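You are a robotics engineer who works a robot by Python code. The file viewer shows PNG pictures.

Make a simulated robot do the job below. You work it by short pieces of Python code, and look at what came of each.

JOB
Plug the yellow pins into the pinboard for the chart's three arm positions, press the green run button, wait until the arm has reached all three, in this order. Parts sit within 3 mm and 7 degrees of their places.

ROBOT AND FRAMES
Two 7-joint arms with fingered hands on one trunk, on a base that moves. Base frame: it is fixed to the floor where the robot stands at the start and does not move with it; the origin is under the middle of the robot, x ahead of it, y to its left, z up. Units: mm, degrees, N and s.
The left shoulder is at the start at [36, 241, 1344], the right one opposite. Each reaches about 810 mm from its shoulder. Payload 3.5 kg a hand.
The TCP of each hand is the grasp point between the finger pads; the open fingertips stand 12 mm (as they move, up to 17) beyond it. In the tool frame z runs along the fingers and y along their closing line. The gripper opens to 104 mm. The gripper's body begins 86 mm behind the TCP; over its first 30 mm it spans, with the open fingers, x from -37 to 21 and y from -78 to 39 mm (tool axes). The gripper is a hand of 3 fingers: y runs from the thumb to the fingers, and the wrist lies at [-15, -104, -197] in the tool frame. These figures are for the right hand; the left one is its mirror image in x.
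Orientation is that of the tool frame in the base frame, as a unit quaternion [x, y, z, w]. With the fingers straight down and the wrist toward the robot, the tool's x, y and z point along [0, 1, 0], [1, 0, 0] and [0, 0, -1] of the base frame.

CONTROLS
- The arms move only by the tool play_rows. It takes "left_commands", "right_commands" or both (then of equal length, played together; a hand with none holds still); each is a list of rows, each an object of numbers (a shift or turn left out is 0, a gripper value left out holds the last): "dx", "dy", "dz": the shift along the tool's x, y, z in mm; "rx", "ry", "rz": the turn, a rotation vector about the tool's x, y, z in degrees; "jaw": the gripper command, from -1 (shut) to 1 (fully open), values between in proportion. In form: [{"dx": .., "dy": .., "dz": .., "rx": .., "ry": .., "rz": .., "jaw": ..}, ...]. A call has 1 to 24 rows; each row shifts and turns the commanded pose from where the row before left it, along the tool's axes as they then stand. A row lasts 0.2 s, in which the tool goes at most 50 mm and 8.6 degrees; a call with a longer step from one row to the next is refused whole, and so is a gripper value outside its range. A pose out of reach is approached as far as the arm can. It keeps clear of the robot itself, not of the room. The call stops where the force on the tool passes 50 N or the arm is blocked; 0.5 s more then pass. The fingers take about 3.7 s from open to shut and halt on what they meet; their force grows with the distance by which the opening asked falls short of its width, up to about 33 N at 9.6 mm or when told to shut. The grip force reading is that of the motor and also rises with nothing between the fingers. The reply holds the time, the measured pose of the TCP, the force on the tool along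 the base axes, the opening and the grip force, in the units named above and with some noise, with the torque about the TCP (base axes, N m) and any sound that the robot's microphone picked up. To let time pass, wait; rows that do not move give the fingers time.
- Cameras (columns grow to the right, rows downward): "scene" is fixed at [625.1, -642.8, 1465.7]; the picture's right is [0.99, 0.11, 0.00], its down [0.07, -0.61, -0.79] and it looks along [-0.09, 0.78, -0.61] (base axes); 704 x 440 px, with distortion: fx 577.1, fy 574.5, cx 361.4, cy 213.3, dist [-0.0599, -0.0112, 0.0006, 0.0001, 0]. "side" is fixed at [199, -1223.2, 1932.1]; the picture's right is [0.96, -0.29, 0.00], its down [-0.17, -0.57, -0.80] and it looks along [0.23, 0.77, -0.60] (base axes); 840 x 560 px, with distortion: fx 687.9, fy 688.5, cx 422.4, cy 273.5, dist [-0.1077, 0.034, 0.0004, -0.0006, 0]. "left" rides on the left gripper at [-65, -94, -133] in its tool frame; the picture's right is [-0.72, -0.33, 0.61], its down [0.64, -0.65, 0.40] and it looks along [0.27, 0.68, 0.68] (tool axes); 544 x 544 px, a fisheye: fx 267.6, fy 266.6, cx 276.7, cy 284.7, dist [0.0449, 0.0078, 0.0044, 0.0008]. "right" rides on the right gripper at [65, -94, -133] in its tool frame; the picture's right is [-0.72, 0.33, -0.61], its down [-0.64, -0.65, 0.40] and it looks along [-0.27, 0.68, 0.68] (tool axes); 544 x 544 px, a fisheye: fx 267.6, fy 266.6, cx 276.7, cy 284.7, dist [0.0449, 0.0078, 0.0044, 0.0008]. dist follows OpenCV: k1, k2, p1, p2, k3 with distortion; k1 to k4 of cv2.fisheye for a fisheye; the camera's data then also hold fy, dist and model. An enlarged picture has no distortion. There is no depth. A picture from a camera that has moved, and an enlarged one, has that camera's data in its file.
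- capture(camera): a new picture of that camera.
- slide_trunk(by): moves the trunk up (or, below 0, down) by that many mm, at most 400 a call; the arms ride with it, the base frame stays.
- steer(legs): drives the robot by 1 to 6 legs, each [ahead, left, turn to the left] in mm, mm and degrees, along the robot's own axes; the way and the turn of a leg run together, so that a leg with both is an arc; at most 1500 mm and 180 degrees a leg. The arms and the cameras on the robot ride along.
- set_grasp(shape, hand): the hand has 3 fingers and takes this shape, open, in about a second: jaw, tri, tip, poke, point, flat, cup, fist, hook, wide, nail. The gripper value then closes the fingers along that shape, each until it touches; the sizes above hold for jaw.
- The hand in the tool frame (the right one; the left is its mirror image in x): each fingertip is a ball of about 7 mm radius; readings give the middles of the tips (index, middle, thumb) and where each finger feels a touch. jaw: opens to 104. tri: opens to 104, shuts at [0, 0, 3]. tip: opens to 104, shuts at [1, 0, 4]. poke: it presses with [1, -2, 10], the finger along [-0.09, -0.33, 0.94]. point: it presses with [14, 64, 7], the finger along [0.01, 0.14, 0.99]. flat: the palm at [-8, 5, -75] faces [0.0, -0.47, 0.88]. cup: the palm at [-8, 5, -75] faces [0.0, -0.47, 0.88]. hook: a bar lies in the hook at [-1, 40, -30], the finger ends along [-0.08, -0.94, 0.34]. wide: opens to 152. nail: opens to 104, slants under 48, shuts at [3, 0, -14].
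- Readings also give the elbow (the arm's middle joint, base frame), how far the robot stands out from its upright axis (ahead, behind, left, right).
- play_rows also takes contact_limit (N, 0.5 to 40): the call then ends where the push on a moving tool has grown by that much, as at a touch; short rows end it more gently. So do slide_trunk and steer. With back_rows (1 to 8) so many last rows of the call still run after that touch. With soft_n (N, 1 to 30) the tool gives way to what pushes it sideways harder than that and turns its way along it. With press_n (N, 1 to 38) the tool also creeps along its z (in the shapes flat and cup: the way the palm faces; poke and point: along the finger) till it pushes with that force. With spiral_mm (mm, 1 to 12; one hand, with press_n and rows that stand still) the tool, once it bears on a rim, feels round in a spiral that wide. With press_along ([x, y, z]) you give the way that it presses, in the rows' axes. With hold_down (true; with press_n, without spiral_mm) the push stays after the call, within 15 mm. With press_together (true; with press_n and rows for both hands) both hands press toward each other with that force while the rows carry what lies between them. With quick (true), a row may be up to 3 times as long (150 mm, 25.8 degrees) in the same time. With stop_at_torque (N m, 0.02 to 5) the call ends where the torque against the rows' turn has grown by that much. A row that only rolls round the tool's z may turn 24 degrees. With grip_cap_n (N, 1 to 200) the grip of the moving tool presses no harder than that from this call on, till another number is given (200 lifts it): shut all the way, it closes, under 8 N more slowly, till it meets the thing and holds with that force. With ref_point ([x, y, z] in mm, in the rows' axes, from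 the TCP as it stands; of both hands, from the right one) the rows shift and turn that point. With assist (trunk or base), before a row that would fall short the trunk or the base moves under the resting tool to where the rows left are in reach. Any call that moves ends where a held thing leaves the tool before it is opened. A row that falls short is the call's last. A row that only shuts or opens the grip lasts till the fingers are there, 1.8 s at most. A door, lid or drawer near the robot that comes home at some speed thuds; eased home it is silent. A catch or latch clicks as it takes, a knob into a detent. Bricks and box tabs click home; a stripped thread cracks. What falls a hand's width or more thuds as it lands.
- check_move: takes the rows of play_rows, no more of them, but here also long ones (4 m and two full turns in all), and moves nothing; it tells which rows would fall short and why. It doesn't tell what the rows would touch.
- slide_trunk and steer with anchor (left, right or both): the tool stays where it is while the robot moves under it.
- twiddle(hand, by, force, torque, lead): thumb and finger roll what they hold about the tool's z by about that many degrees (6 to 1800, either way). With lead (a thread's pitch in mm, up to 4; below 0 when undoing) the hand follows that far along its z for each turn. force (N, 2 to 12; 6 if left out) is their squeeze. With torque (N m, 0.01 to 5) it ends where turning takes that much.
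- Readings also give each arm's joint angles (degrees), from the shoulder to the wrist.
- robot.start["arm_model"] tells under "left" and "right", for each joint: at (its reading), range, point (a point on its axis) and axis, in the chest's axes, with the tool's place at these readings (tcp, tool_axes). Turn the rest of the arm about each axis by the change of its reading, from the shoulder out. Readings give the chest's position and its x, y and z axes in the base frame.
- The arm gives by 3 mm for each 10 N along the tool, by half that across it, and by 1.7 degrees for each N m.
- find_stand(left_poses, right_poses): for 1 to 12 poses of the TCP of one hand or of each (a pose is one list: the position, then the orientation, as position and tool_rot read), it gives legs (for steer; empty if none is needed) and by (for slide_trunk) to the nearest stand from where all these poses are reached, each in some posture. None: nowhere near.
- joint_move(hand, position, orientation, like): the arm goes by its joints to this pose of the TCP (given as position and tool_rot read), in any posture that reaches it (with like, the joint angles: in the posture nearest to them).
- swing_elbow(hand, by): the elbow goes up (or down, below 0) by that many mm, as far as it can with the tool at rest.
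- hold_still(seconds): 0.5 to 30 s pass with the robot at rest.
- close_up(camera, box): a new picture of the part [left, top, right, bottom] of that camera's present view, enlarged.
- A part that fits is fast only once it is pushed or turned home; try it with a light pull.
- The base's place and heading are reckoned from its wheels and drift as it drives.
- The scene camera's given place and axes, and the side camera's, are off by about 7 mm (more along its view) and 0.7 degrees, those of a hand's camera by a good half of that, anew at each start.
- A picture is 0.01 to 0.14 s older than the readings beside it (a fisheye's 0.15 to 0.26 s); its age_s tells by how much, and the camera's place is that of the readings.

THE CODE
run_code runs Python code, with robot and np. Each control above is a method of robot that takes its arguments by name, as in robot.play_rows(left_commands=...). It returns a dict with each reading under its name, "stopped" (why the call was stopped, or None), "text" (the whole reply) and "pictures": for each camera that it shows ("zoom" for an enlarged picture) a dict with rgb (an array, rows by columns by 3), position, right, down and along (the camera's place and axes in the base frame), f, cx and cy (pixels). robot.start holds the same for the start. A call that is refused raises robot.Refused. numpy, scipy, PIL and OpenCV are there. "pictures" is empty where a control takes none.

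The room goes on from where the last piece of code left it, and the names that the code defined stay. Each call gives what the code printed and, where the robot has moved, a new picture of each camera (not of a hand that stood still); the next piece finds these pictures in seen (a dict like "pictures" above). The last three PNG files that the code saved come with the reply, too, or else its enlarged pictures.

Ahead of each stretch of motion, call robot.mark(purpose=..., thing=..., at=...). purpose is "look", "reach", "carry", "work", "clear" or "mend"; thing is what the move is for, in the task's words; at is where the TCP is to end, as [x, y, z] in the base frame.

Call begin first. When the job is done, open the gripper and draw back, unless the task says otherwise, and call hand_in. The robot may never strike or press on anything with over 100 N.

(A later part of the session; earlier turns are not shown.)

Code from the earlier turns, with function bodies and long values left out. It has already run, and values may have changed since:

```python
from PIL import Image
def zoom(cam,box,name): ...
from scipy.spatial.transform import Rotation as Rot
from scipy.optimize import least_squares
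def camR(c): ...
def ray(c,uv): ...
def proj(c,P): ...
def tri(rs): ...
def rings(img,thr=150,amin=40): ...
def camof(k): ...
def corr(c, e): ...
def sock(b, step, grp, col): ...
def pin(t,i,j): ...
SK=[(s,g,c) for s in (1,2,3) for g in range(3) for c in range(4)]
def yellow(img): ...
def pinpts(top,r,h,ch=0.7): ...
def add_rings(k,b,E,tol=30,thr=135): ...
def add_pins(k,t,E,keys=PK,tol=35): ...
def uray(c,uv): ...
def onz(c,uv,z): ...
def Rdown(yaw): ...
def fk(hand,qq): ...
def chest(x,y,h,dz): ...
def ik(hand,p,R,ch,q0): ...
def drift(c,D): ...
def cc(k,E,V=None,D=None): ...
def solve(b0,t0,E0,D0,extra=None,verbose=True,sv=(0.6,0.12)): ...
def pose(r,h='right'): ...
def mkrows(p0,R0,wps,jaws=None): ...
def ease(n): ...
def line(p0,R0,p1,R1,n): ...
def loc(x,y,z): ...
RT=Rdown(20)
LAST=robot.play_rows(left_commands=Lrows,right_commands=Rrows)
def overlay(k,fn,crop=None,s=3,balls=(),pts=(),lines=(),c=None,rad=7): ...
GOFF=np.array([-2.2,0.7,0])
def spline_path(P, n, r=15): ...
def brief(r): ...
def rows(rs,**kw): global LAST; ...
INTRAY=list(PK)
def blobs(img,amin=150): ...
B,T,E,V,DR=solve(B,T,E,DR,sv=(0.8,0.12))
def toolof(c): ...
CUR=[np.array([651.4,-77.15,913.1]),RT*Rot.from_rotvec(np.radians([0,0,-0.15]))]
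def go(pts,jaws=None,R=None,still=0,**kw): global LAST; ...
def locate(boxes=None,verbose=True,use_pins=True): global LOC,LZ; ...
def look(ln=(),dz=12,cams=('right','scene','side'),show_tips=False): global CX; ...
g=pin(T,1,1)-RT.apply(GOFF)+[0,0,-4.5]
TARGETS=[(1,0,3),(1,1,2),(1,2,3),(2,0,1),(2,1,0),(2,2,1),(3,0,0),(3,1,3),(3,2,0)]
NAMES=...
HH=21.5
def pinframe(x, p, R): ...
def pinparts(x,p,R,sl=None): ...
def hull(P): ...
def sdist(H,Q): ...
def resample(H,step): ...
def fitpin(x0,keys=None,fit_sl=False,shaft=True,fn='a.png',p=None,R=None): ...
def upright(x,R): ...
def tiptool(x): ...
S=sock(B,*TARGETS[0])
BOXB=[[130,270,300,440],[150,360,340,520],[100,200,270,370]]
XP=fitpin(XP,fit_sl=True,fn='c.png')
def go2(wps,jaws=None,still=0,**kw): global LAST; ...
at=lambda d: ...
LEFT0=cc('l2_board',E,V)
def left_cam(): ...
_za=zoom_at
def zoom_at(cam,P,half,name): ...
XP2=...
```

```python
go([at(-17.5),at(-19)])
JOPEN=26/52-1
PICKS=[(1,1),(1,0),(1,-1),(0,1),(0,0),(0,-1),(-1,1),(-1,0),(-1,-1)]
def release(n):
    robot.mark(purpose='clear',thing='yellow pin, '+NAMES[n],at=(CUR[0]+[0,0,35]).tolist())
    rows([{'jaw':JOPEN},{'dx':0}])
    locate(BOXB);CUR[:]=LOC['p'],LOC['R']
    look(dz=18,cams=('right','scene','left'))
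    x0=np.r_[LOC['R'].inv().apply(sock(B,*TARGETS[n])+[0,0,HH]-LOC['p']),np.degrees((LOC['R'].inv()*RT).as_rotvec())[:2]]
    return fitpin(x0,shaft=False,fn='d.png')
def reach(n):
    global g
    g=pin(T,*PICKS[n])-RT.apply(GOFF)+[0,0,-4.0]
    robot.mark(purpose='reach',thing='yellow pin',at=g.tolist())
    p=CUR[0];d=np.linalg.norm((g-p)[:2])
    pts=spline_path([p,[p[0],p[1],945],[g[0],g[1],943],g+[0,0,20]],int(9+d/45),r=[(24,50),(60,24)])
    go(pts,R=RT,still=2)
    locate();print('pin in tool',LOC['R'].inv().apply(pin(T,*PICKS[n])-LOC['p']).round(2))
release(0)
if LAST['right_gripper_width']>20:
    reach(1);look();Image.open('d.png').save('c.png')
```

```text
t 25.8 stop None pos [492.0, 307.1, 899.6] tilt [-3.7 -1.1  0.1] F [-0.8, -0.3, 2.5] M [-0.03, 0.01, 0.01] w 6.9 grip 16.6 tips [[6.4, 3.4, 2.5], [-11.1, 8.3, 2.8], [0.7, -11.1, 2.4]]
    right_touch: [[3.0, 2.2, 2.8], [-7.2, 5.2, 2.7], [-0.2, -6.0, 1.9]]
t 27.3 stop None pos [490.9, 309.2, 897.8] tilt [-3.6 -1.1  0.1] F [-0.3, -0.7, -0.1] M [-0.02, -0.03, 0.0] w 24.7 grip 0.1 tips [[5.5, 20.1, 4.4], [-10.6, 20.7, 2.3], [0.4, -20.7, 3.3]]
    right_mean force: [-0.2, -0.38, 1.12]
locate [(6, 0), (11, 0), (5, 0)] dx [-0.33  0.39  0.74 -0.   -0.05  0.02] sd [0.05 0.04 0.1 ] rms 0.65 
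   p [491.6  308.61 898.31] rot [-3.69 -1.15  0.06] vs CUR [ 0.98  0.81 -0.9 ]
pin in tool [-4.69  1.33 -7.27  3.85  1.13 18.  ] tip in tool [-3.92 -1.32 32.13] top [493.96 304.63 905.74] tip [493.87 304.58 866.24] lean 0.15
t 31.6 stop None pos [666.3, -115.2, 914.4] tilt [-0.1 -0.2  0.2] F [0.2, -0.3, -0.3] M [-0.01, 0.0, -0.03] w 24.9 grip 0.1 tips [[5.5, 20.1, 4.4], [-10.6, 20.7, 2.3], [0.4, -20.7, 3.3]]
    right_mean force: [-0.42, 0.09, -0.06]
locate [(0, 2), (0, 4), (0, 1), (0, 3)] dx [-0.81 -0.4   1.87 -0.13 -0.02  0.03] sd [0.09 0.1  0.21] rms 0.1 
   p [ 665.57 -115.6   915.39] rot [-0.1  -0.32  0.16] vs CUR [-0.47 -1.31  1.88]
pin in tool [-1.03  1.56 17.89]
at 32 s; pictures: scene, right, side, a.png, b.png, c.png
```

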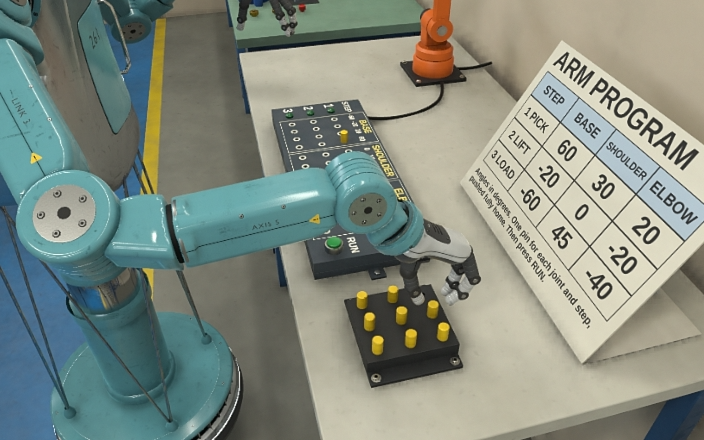

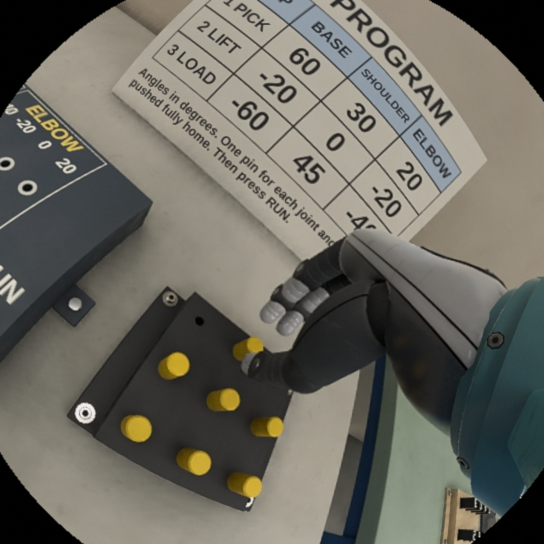

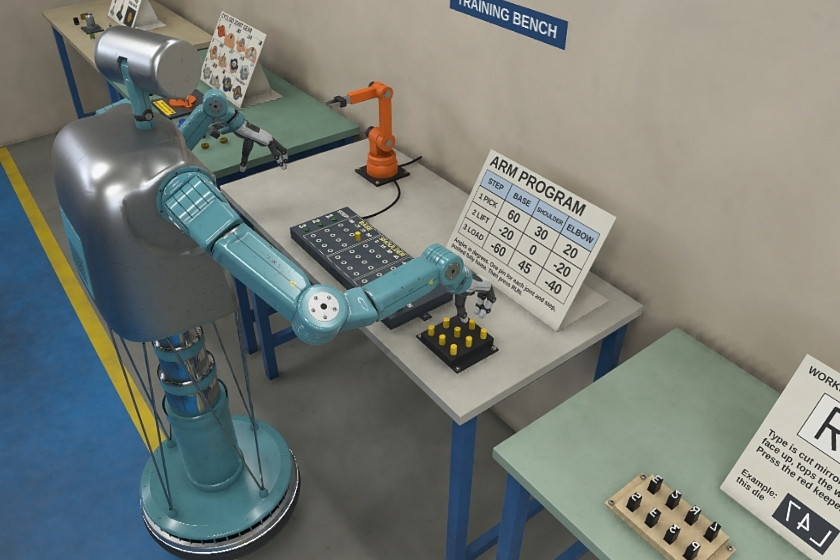

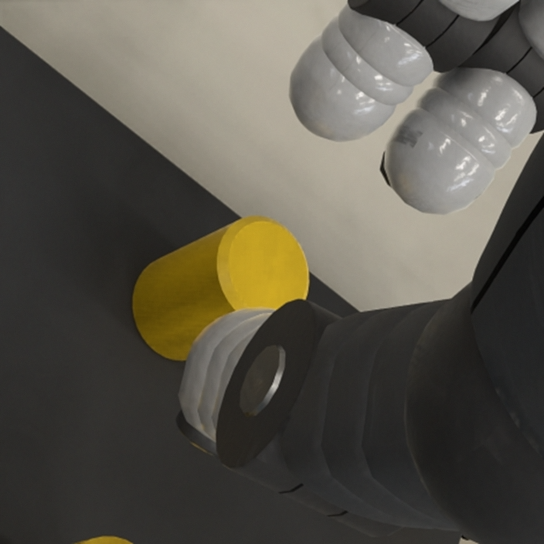

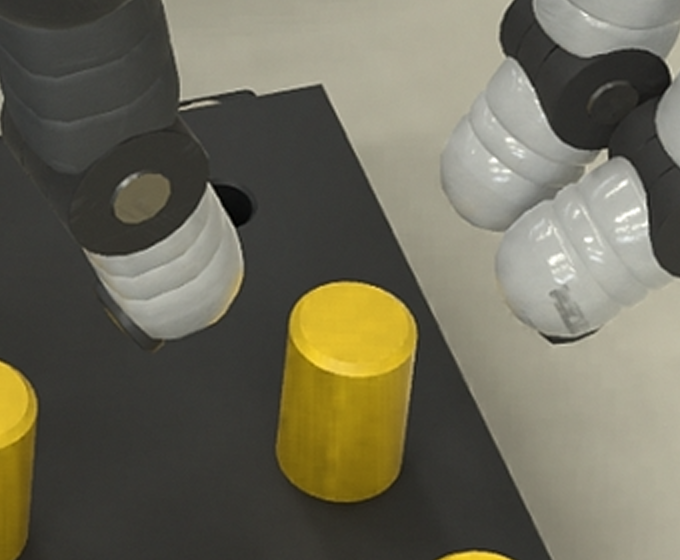

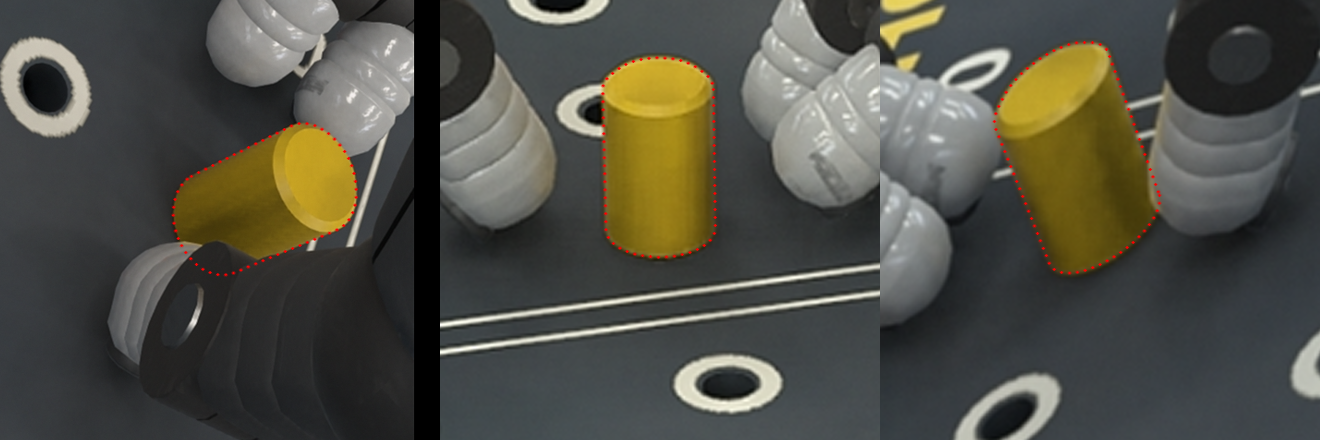

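```python
GOFF=np.array([-2.6,1.1,0])
XG=np.array([-3.2,2.0,-4.6,3.0,0.2])   # expected pin pose in the hand
def grip(n):
    global g
    CUR[:]=LOC['p'],LOC['R']
    g=pin(T,*PICKS[n])-RT.apply(GOFF)+[0,0,-4.0]
    go([CUR[0]+(g-CUR[0])*s for s in ([.8,.8,.25],[1,1,.55],[1,1,.82],[1,1,1])],R=RT,contact_limit=5)
    assert not LAST['stopped']
    rows([{'jaw':-1},{'dx':0}],grip_cap_n=16)
    assert 4<LAST['right_gripper_width']<13 and all(t is not None and len(t) for t in LAST['right_touch'])
    locate();CUR[:]=LOC['p'],LOC['R']
def carry(n):
    global S,XP
    S=sock(B,*TARGETS[n]);Rn=upright(XG,RT);h=S+[0,0,7]-Rn.apply(tiptool(XG));p=CUR[0]
    robot.mark(purpose='carry',thing='yellow pin to the pinboard, '+NAMES[n],at=(h-[0,0,25]).tolist())
    INTRAY.remove(PICKS[n]);d=np.linalg.norm((h-p)[:2])
    pts=spline_path([p,[p[0],p[1],962],[h[0],h[1],958],h],int(11+d/45),r=[(34,55),(60,24)])
    rv=(CUR[1].inv()*Rn).as_rotvec()
    go2([(q,CUR[1]*Rot.from_rotvec(rv*np.linalg.norm((q-p)[:2])/d)) for q in pts],still=2)
    locate(BOXB);look(dz=18,cams=('right','scene','left'));XP=fitpin(XG,fn='c.png');print('socket',S.round(2))
grip(1);carry(1)
```

```text
t 32.9 stop None pos [664.7, -113.3, 891.1] tilt [0.2 0.4 0.2] F [0.3, 0.6, -0.4] M [-0.01, 0.01, 0.02] w 24.9 grip 0.0 tips [[5.5, 20.1, 4.4], [-10.6, 20.7, 2.3], [0.4, -20.7, 3.3]]
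t 34.6 stop None pos [664.6, -113.3, 891.4] tilt [0.3 0.4 0.2] F [-0.8, -0.6, 0.1] M [0.04, 0.02, 0.02] w 3.8 grip 11.0 tips [[5.9, 3.1, 3.0], [-10.6, 12.0, 5.2], [0.3, -8.4, 2.3]]
    right_mean force: [0.0, 0.32, 0.02]
    right_touch: [[0.6, 3.0, 2.8], [-8.7, 9.5, 4.2], [-1.6, -3.5, 2.2]]
Traceback (most recent call last):
  File "code29", line 22, in <module>
    grip(1);carry(1)
    ~~~~^^^
  File "code29", line 11, in grip
    assert 4<LAST['right_gripper_width']<13 and all(t is not None and len(t) for t in LAST['right_touch'])
           ^^^^^^^^^^^^^^^^^^^^^^^^^^^^^^^^^^^^^^^^^^^^^^^^^^^^^^^^^^^^^^^^^^^^^^^^^^^^^^^^^^^^^^^^^^^^^^^
AssertionError
at 35 s; pictures: scene, right, side
```

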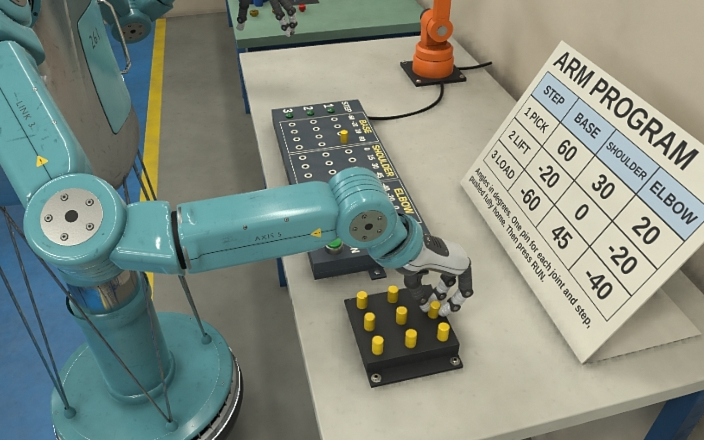

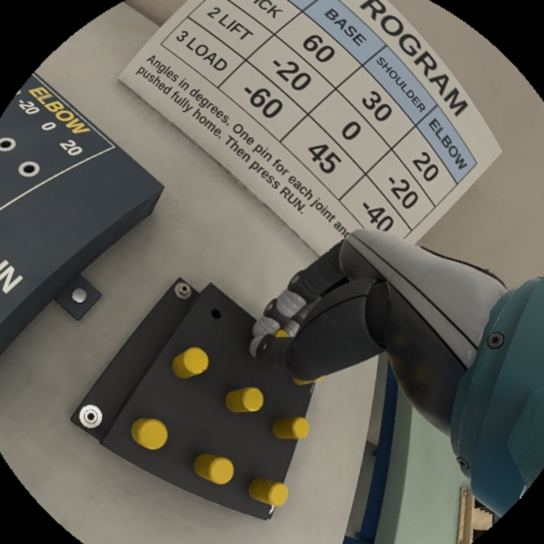

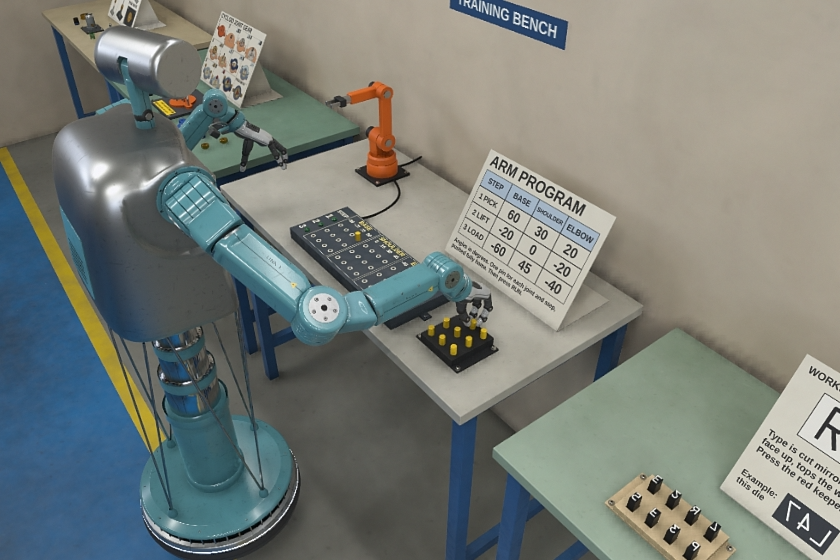

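```python
locate();x0=np.r_[LOC['R'].inv().apply(pin(T,*PICKS[1])-LOC['p']),0,0];print(x0);look(show_tips=True);fitpin(x0,shaft=False,fn='c.png')
```

```text
locate [(0, 3), (0, 5), (0, 1), (0, 3)] dx [-0.88 -0.42  0.73 -0.08 -0.05 -0.03] sd [0.05 0.07 0.16] rms 0.11 
   p [ 664.45 -112.86  892.87] rot [0.24 0.29 0.14] vs CUR [-1.08  1.18 -0.63]
[-4.05570579  1.70363007 -4.65907194  0.          0.        ]
pin in tool [-6.61  4.13 -5.61  4.29  3.93 18.  ] tip in tool [-3.9   1.17 33.69] top [ 670.61 -117.69  898.43] tip [ 666.69 -116.03  859.16] lean 6.19
at 35 s; pictures: a.png, b.png, c.png
```

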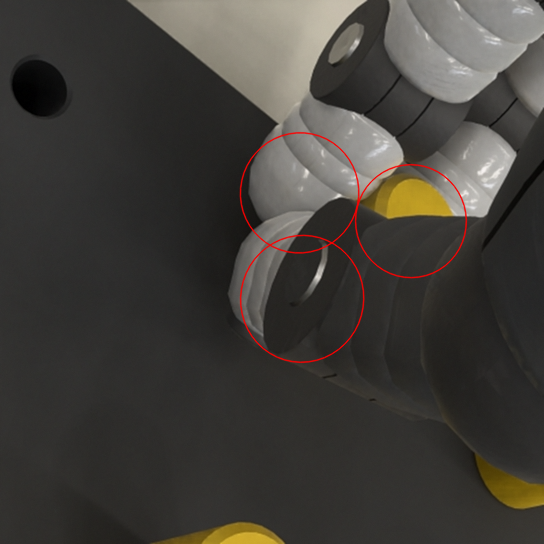

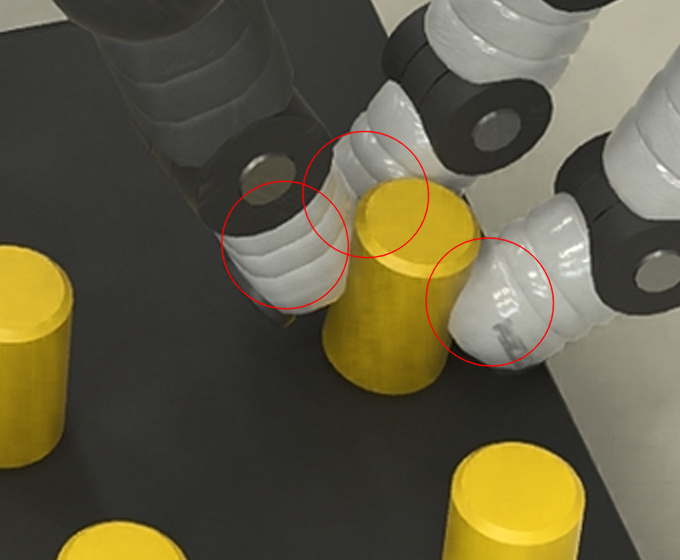

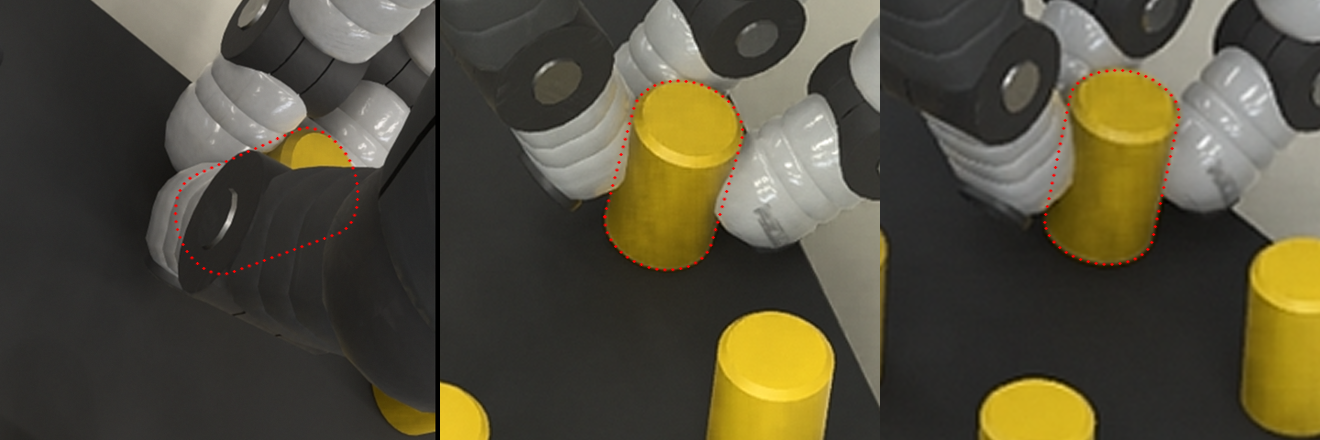

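```python
GOFF=np.array([-1.4,0.4,0])
CUR[:]=LOC['p']-np.array([-0.1,0.1,0.17]),LOC['R']
g=pin(T,*PICKS[1])-RT.apply(GOFF)+[0,0,-4.0]
robot.mark(purpose='mend',thing='yellow pin',at=g.tolist())
rows([{'jaw':20/52-1}])
go([(CUR[0]+g)/2,g],R=RT,still=2)
locate();x0=np.r_[LOC['R'].inv().apply(pin(T,*PICKS[1])-LOC['p']),0,0];print(x0);look();XP=fitpin(x0,shaft=False,fn='c.png')
if abs(XP[0]+1.2)<1.0:
    rows([{'jaw':-1},{'dx':0}],grip_cap_n=14)
    locate();look();XP=fitpin(XP,shaft=False,fn='d.png')
```

```text
t 35.8 stop None pos [664.7, -113.3, 891.5] tilt [0.3 0.4 0.2] F [-0.4, 0.2, -0.5] M [0.02, -0.02, -0.02] w 20.3 grip 0.1 tips [[5.7, 17.1, 4.3], [-10.8, 18.3, 4.2], [-0.1, -17.4, 3.3]]
    right_mean force: [-0.29, 0.14, 0.01]
t 36.8 stop None pos [666.1, -116.4, 893.6] tilt [-0.3 -0.2 -0.2] F [-0.3, 0.0, -0.6] M [0.01, 0.01, -0.02] w 20.5 grip 0.1 tips [[5.7, 17.1, 4.3], [-10.7, 17.2, 4.3], [-0.1, -17.4, 3.3]]
    right_mean force: [0.27, -0.03, 0.15]
locate [(0, 3), (0, 4), (0, 1), (0, 3)] dx [-0.36 -0.06  0.89  0.22 -0.03 -0.03] sd [0.06 0.07 0.17] rms 0.13 
   p [ 666.32 -115.76  894.3 ] rot [-0.18 -0.15 -0.35] vs CUR [-0.28 -0.82  0.8 ]
[-0.73817122  0.9491453  -3.19844793  0.          0.        ]
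pin in tool [-0.63  0.98 -3.43  0.1   0.11 18.  ] tip in tool [-0.56  0.91 36.07] top [ 667.45 -116.01  897.73] tip [ 667.51 -116.01  858.23] lean 0.08
t 38.6 stop None pos [666.0, -116.2, 893.7] tilt [-0.3 -0.2 -0.2] F [-1.0, -0.6, 0.7] M [-0.03, 0.0, -0.03] w 3.1 grip 11.9 tips [[6.2, 10.2, 3.9], [-11.1, 7.1, 4.0], [1.0, -11.3, 3.0]]
    right_mean force: [-0.14, -0.12, 0.16]
    right_touch: [[4.3, 5.7, 4.4], [-6.7, 4.8, 4.2], [0.3, -5.9, 3.9]]
locate [(0, 3), (0, 4), (0, 1), (0, 3)] dx [-0.4  -0.29  0.96  0.01 -0.07 -0.01] sd [0.06 0.07 0.17] rms 0.11 
   p [ 666.17 -115.8   894.46] rot [-0.13 -0.36 -0.37] vs CUR [-0.44 -0.86  0.96]
pin in tool [-0.67  2.82 -3.62  2.82 -0.99 18.  ] tip in tool [-1.35  0.87 35.83] top [ 669.02 -115.43  898.1 ] tip [ 667.61 -116.95  858.65] lean 3.01
at 39 s; pictures: scene, side, b.png, c.png, d.png
```

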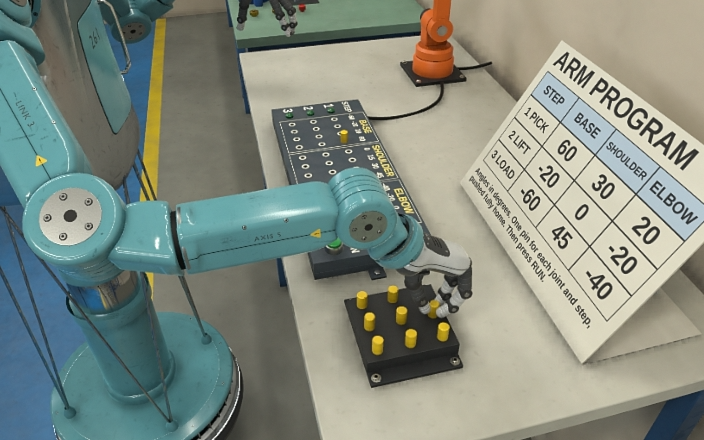

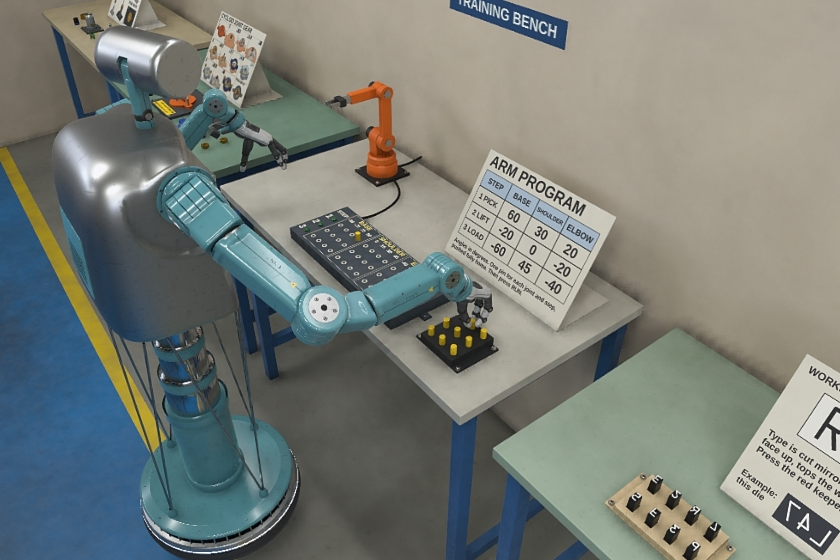

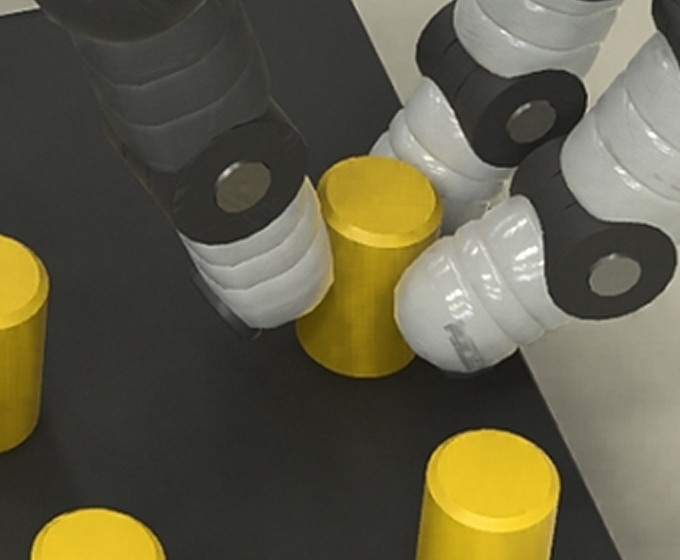

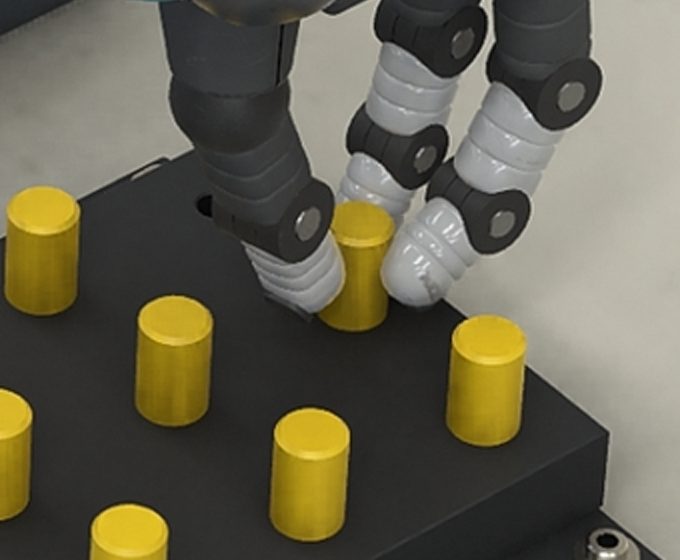

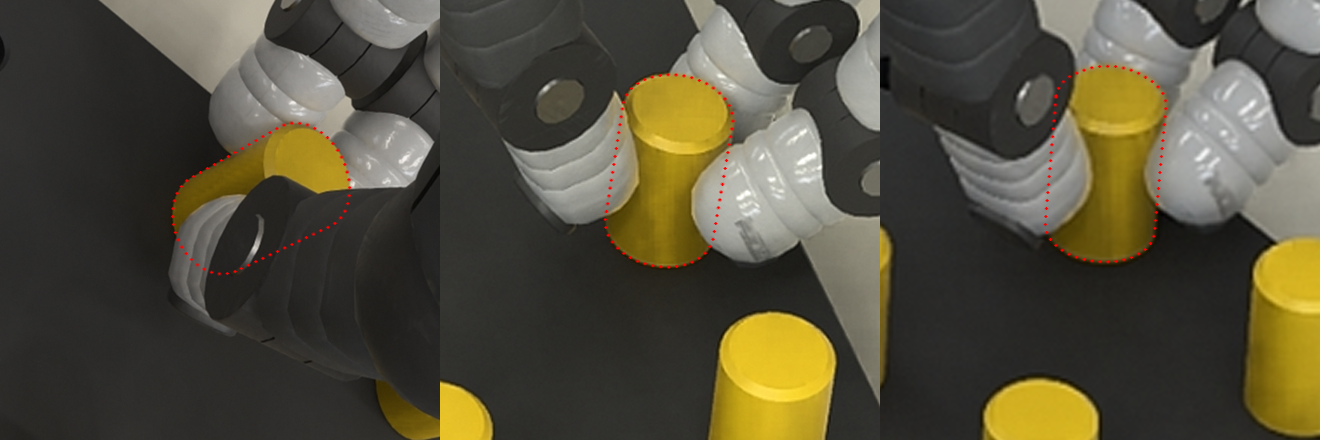

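```python
GOFF=np.array([-1.1,1.9,0])
def blend(k,kr=None):
    kr=k if kr is None else kr
    CUR[:]=CUR[0]+np.array(k)*(LOC['p']-CUR[0]),CUR[1]*Rot.from_rotvec(kr*(CUR[1].inv()*LOC['R']).as_rotvec())
blend(0.35,0.5)
XG=XP[:5].copy();XG[3]+=0.8
carry(1)
```

```text
t 42.7 stop None pos [526.0, 211.2, 928.1] tilt [-3.5  1.2  0. ] F [-0.8, -0.3, 0.0] M [0.08, 0.01, -0.02] w 4.4 grip 14.2 tips [[6.8, 8.6, 3.7], [-11.1, 7.1, 4.0], [1.0, -11.3, 3.0]]
    right_mean force: [-0.03, 0.1, -0.04]
    right_touch: [[4.5, 5.5, 3.9], [-6.6, 4.9, 3.9], [-0.5, -7.0, 3.5]]
locate [(9, 0), (16, 0), (5, 0)] dx [-0.77 -1.13 -0.42 -0.06 -0.12  0.07] sd [0.07 0.05 0.09] rms 0.53 
   p [525.1  211.35 927.88] rot [-3.68  1.11  0.02] vs CUR [ 0.2  -1.25  1.04]
pin in tool [-0.39  2.92 -4.14  3.43 -0.23 18.  ] tip in tool [-0.55  0.55 35.29] top [527.75 211.8  932.19] tip [527.7  212.43 892.69] lean 0.92
socket [527.58 212.78 884.12]
at 43 s; pictures: scene, right, side, a.png, b.png, c.png
```

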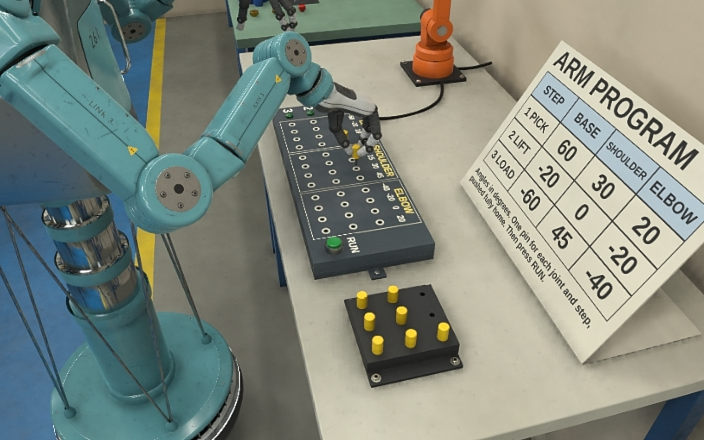

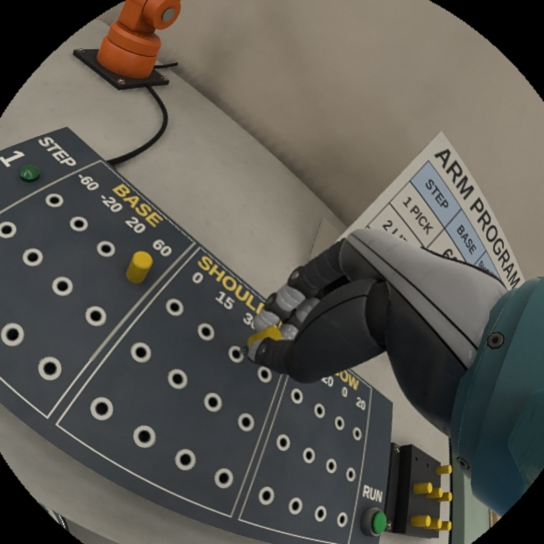

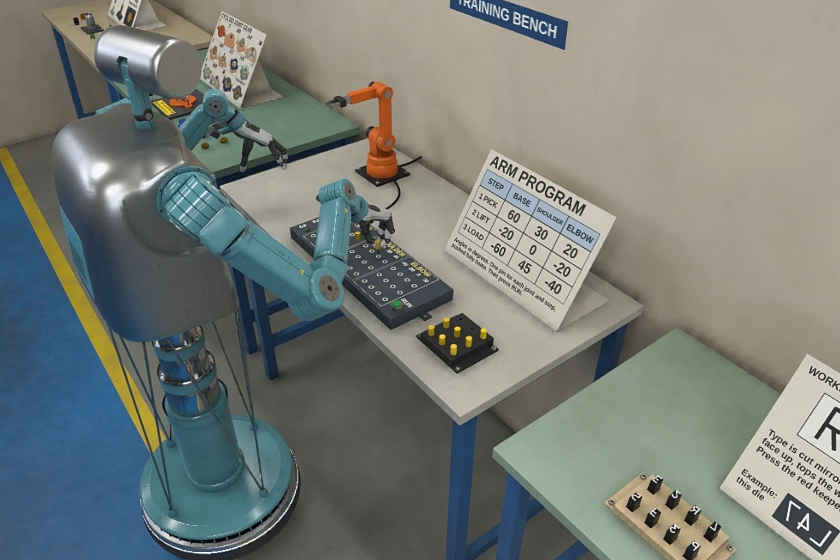

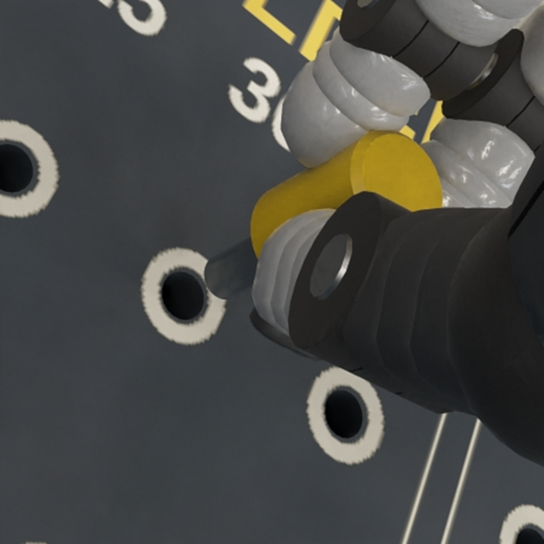

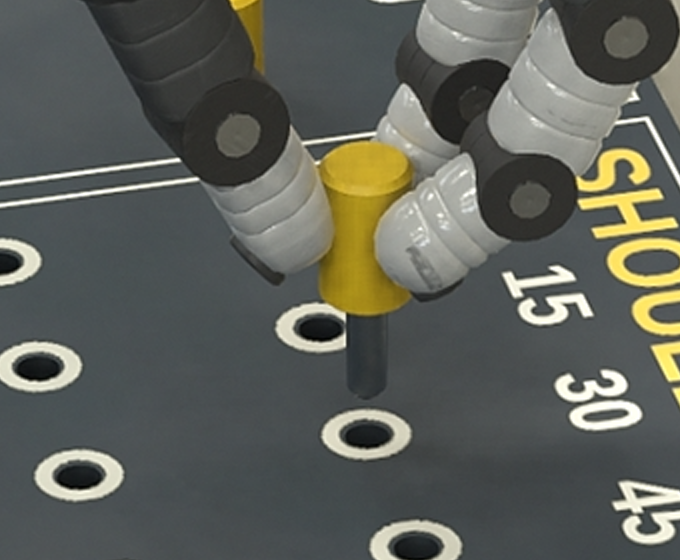

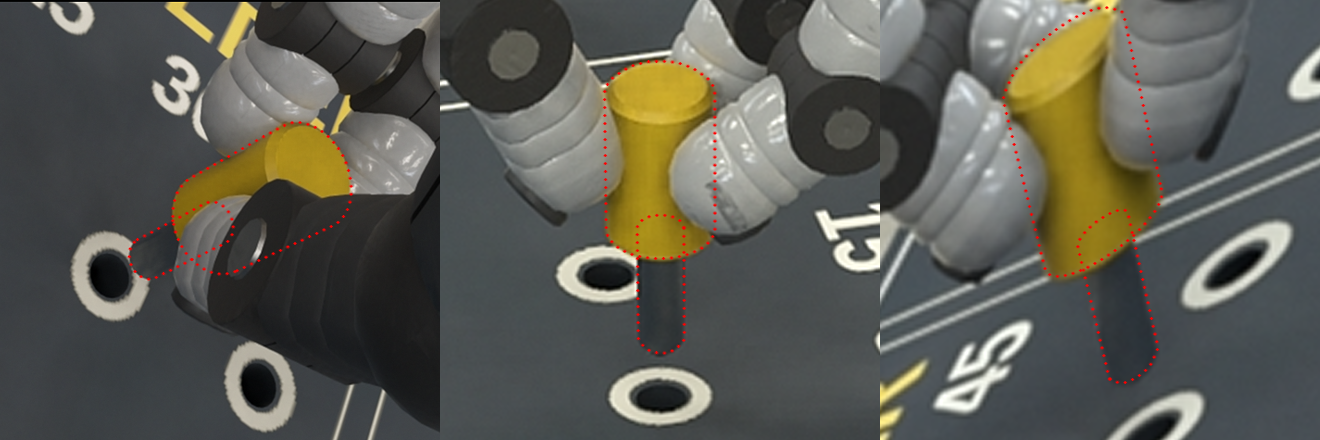

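```python
def insert(n):
    global at,DEL,XP2
    before=CUR[0].copy();blend([0.7,0.7,0.4],0.4);DEL=CUR[0]-before
    Rn=upright(XP,CUR[1]);at=lambda d:S+[0,0,d]-Rn.apply(tiptool(XP))
    assert np.linalg.norm((at(0)-CUR[0])[:2])<7
    robot.mark(purpose='work',thing='yellow pin plugged fully home, '+NAMES[n],at=at(-18).tolist())
    go2([(at(d),Rn) for d in (4.5,2,-0.5,-3.5,-7.5,-12,-16,-18.5,-20.5)],still=2,contact_limit=8)
    locate(BOXB);look(dz=18,cams=('right','scene','left'));XP2=fitpin(XP,shaft=False,fn='c.png')
    top=LOC['p']+LOC['R'].apply(XP2[:3])
    assert top[2]-S[2]<HH+1.0 and np.linalg.norm((top-S)[:2])<2.5
def release(n):
    robot.mark(purpose='clear',thing='yellow pin, '+NAMES[n],at=(CUR[0]+[0,0,35]).tolist())
    up=CUR[0]+[0,0,2.0]
    rows(mkrows(CUR[0],CUR[1],[(up,CUR[1])])+[{'jaw':JOPEN}]);CUR[0]=up-0.5*DEL
    locate(BOXB);blend(0.2)
    assert LAST['right_gripper_width']>20
    look(dz=18,cams=('right','scene','left'))
    x0=np.r_[LOC['R'].inv().apply(sock(B,*TARGETS[n])+[0,0,HH]-LOC['p']),np.degrees((LOC['R'].inv()*RT).as_rotvec())[:2]]
    return fitpin(x0,shaft=False,fn='d.png')
insert(1);release(1);reach(2);look();Image.open('d.png').save('c.png')
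```

```text
t 45.1 stop None pos [525.2, 211.1, 901.3] tilt [-3.5  0.5  0.1] F [0.2, -1.2, 4.6] M [-0.02, 0.01, -0.01] w 3.7 grip 14.3 tips [[6.8, 8.6, 3.7], [-11.1, 7.1, 4.0], [0.5, -11.4, 3.2]]
    right_mean force: [0.21, -0.67, 3.71]
    right_touch: [[4.3, 5.9, 3.9], [-5.9, 5.0, 3.4], [0.3, -6.2, 3.0]]
locate [(6, 0), (12, 0), (4, 0)] dx [ 0.39  0.28  1.45 -0.11 -0.15 -0.  ] sd [0.05 0.04 0.09] rms 0.53 
   p [525.57 212.51 901.12] rot [-3.5   0.42  0.05] vs CUR [0.63 0.25 2.31]
pin in tool [-0.11  2.81 -4.34  3.24 -0.83 18.  ] tip in tool [-0.68  0.57 35.09] top [528.   213.24 905.63] tip [528.27 213.04 866.13] lean 0.49
t 46.7 stop None pos [526.9, 211.0, 900.7] tilt [-3.4  0.4  0.1] F [-0.3, 0.1, 0.8] M [0.01, -0.01, 0.04] w 24.0 grip 0.0 tips [[5.7, 21.0, 4.1], [-11.6, 20.1, 3.5], [-0.2, -21.0, 3.4]]
locate [(6, 0), (11, 0), (4, 0)] dx [ 0.23  0.82  0.44 -0.13 -0.02  0.06] sd [0.04 0.04 0.09] rms 0.55 
   p [526.48 211.72 900.55] rot [-3.36  0.37  0.07] vs CUR [ 1.61 -0.97 -0.05]
pin in tool [ 0.18  2.33 -4.98  3.46 -0.38 18.  ] tip in tool [-0.08 -0.06 34.45] top [528.34 212.55 905.66] tip [528.28 212.52 866.16] lean 0.1
t 50.6 stop None pos [679.7, -152.7, 912.8] tilt [-0.3  0.  -0.4] F [-0.8, 0.1, 0.1] M [-0.01, 0.03, 0.03] w 24.2 grip 0.0 tips [[5.7, 21.0, 4.1], [-11.6, 20.1, 3.5], [-0.2, -21.0, 3.4]]
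    right_mean force: [-0.23, 0.0, -0.24]
locate [(0, 1), (0, 2), (0, 2), (0, 4)] dx [-0.49 -0.23  1.01 -0.09 -0.04  0.04] sd [0.07 0.09 0.2 ] rms 0.1 
   p [ 679.41 -151.72  914.11] rot [-0.32 -0.08 -0.37] vs CUR [0.36 1.56 0.61]
pin in tool [-2.42  0.92 16.62]
at 51 s; pictures: scene, right, side, a.png, b.png, c.png
```

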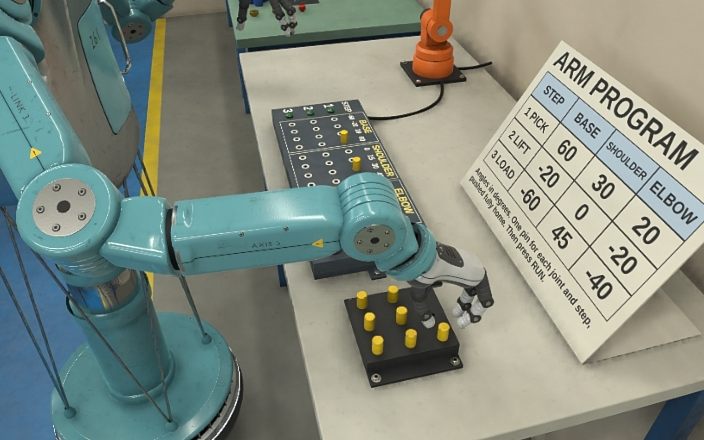

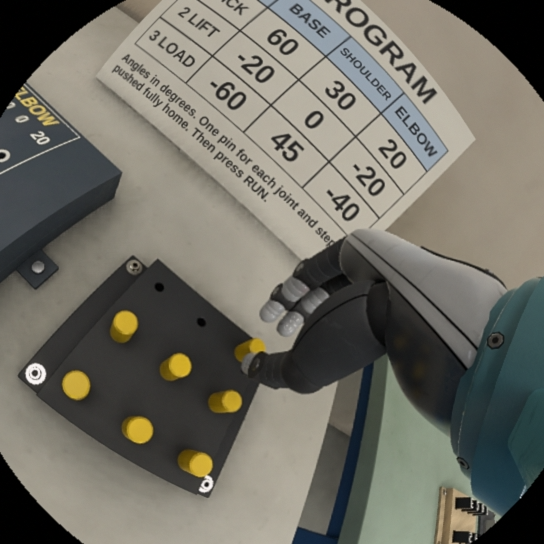

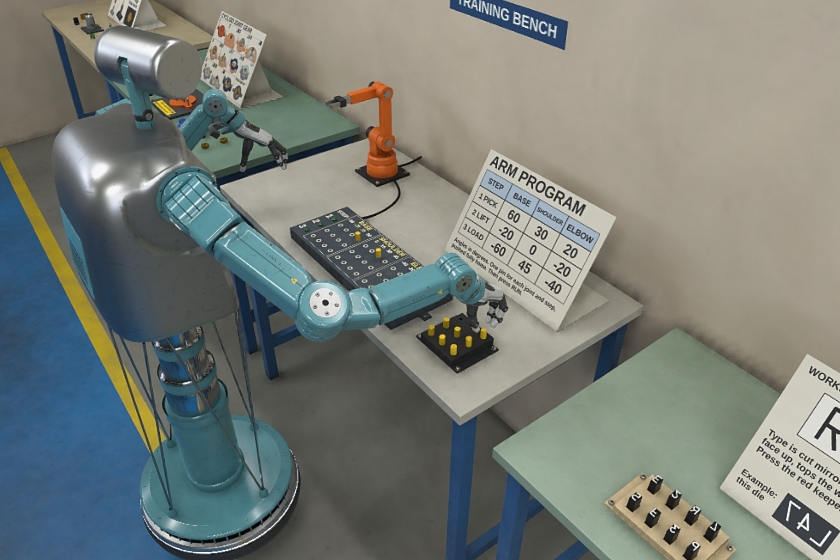

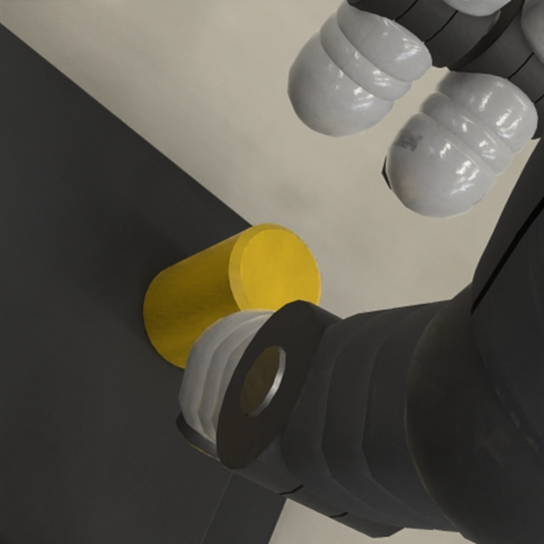

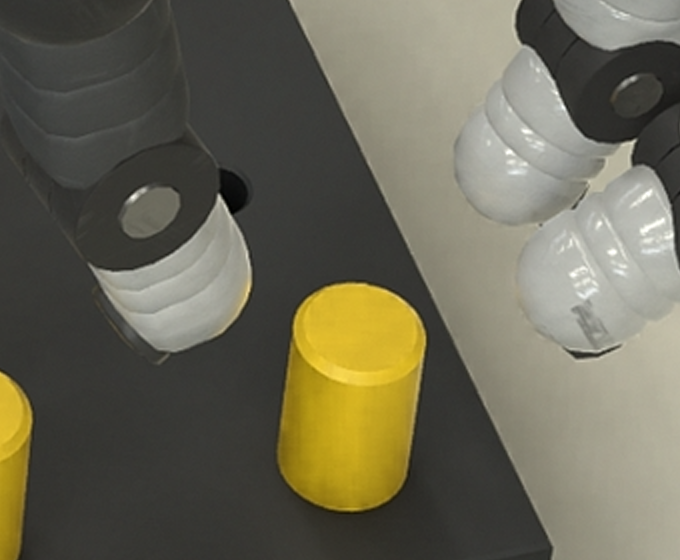

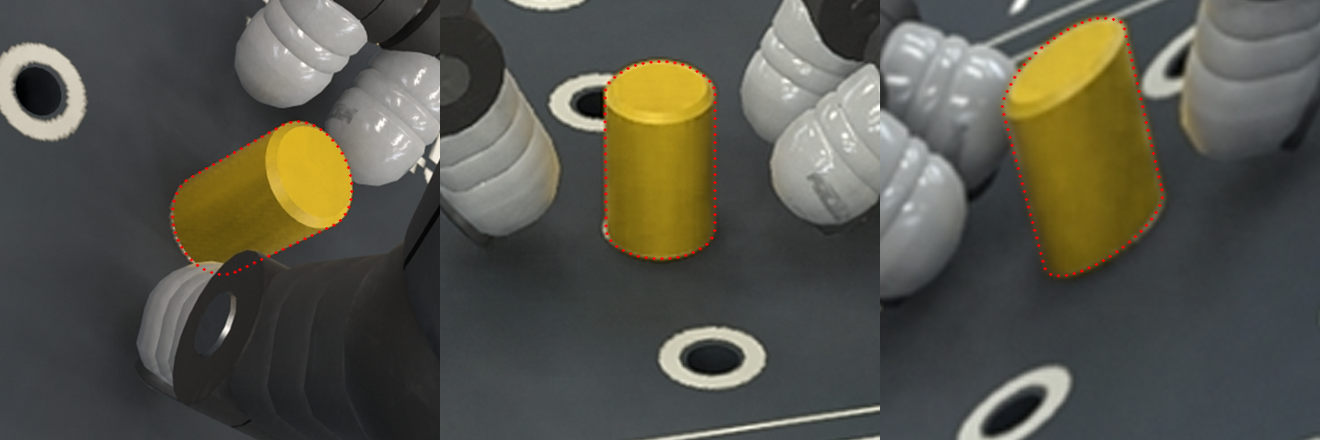

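```python
GOFF=np.array([-0.9,1.7,0])
def grip(n,k=0.6):
    global g,XG
    blend(k,0.4)
    g=pin(T,*PICKS[n])-RT.apply(GOFF)+[0,0,-4.0]
    go([CUR[0]+(g-CUR[0])*s for s in ([.8,.8,.25],[1,1,.55],[1,1,.82],[1,1,1])],R=RT,contact_limit=5)
    assert not LAST['stopped']
    locate();x0=np.r_[LOC['R'].inv().apply(pin(T,*PICKS[n])-LOC['p']),0,0];print('pin in tool',x0.round(2))
    assert -2.6<x0[0]<1.3
    shut(n)
def shut(n):
    global XG
    rows([{'jaw':-1},{'dx':0}],grip_cap_n=14)
    locate();blend(0.3)
    x0=np.r_[LOC['R'].inv().apply(pin(T,*PICKS[n])-LOC['p']),0,0]
    look();XG=fitpin(x0,shaft=False,fn='d.png')[:5];XG[3]+=0.5
    assert all(t is not None and len(t) for t in LAST['right_touch']) and -4<XG[0]<3
grip(2);carry(2)
```

```text
t 51.9 stop None pos [681.0, -154.3, 893.3] tilt [-0.2 -0.1  0.2] F [0.5, -1.1, 0.2] M [0.0, -0.01, 0.0] w 24.2 grip 0.0 tips [[5.7, 21.0, 4.1], [-11.6, 20.1, 3.5], [-0.2, -21.0, 3.4]]
locate [(0, 2), (0, 2), (0, 2), (0, 3)] dx [-0.39  1.01  1.97 -0.04 -0.07  0.01] sd [0.06 0.08 0.2 ] rms 0.15 
   p [ 679.41 -153.77  895.97] rot [-0.33 -0.11  0.17] vs CUR [ 0.1  -0.38  2.47]
pin in tool [-0.51  1.74 -1.52  0.    0.  ]
t 54.0 stop None pos [680.9, -154.0, 893.3] tilt [-0.2 -0.   0.2] F [0.3, 1.2, 0.3] M [-0.02, 0.03, 0.02] w 2.5 grip 11.5 tips [[6.8, 8.5, 5.7], [-11.0, 8.8, 4.6], [0.2, -9.7, 2.7]]
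    right_mean force: [0.11, -0.06, 0.16]
    right_touch: [[4.7, 6.0, 6.2], [-6.7, 4.1, 4.0], [-2.0, -4.8, 3.1]]
locate [(0, 2), (0, 2), (0, 2), (0, 4)] dx [-0.77  0.69 -0.03 -0.04 -0.1   0.03] sd [0.04 0.07 0.17] rms 0.13 
   p [ 678.86 -153.81  894.  ] rot [-0.34 -0.07  0.16] vs CUR [-0.45 -0.41  0.49]
pin in tool [-1.04  3.12 -3.8   1.8  -0.43 18.  ] tip in tool [-1.33  1.88 35.68] top [ 682.12 -153.73  897.82] tip [ 681.29 -154.4   858.33] lean 1.54
t 57.8 stop None pos [578.8, 61.6, 925.3] tilt [-2.2  0.6  0. ] F [-0.8, 0.1, -0.2] M [0.01, -0.02, 0.04] w 3.6 grip 13.9 tips [[5.5, 10.3, 5.1], [-10.9, 7.4, 2.5], [0.6, -9.8, 3.1]]
    right_mean force: [0.28, -0.21, -0.28]
    right_touch: [[3.1, 6.5, 4.2], [-7.3, 4.8, 2.6], [0.2, -5.3, 2.7]]
locate [(6, 0), (4, 0), (6, 0)] dx [ 0.6   0.23  0.83  0.02 -0.07 -0.  ] sd [0.11 0.09 0.18] rms 0.5 
   p [579.76  62.87 925.86] rot [-2.31  0.57 -0.05] vs CUR [ 0.92 -1.55 -0.84]
pin in tool [-0.55  3.37 -4.15  3.37 -1.92 18.  ] tip in tool [-1.88  1.05 35.26] top [582.97  63.42 930.14] tip [582.6   62.28 890.66] lean 1.73
socket [581.99  64.44 884.12]
at 58 s; pictures: scene, right, side, a.png, b.png, c.png
```

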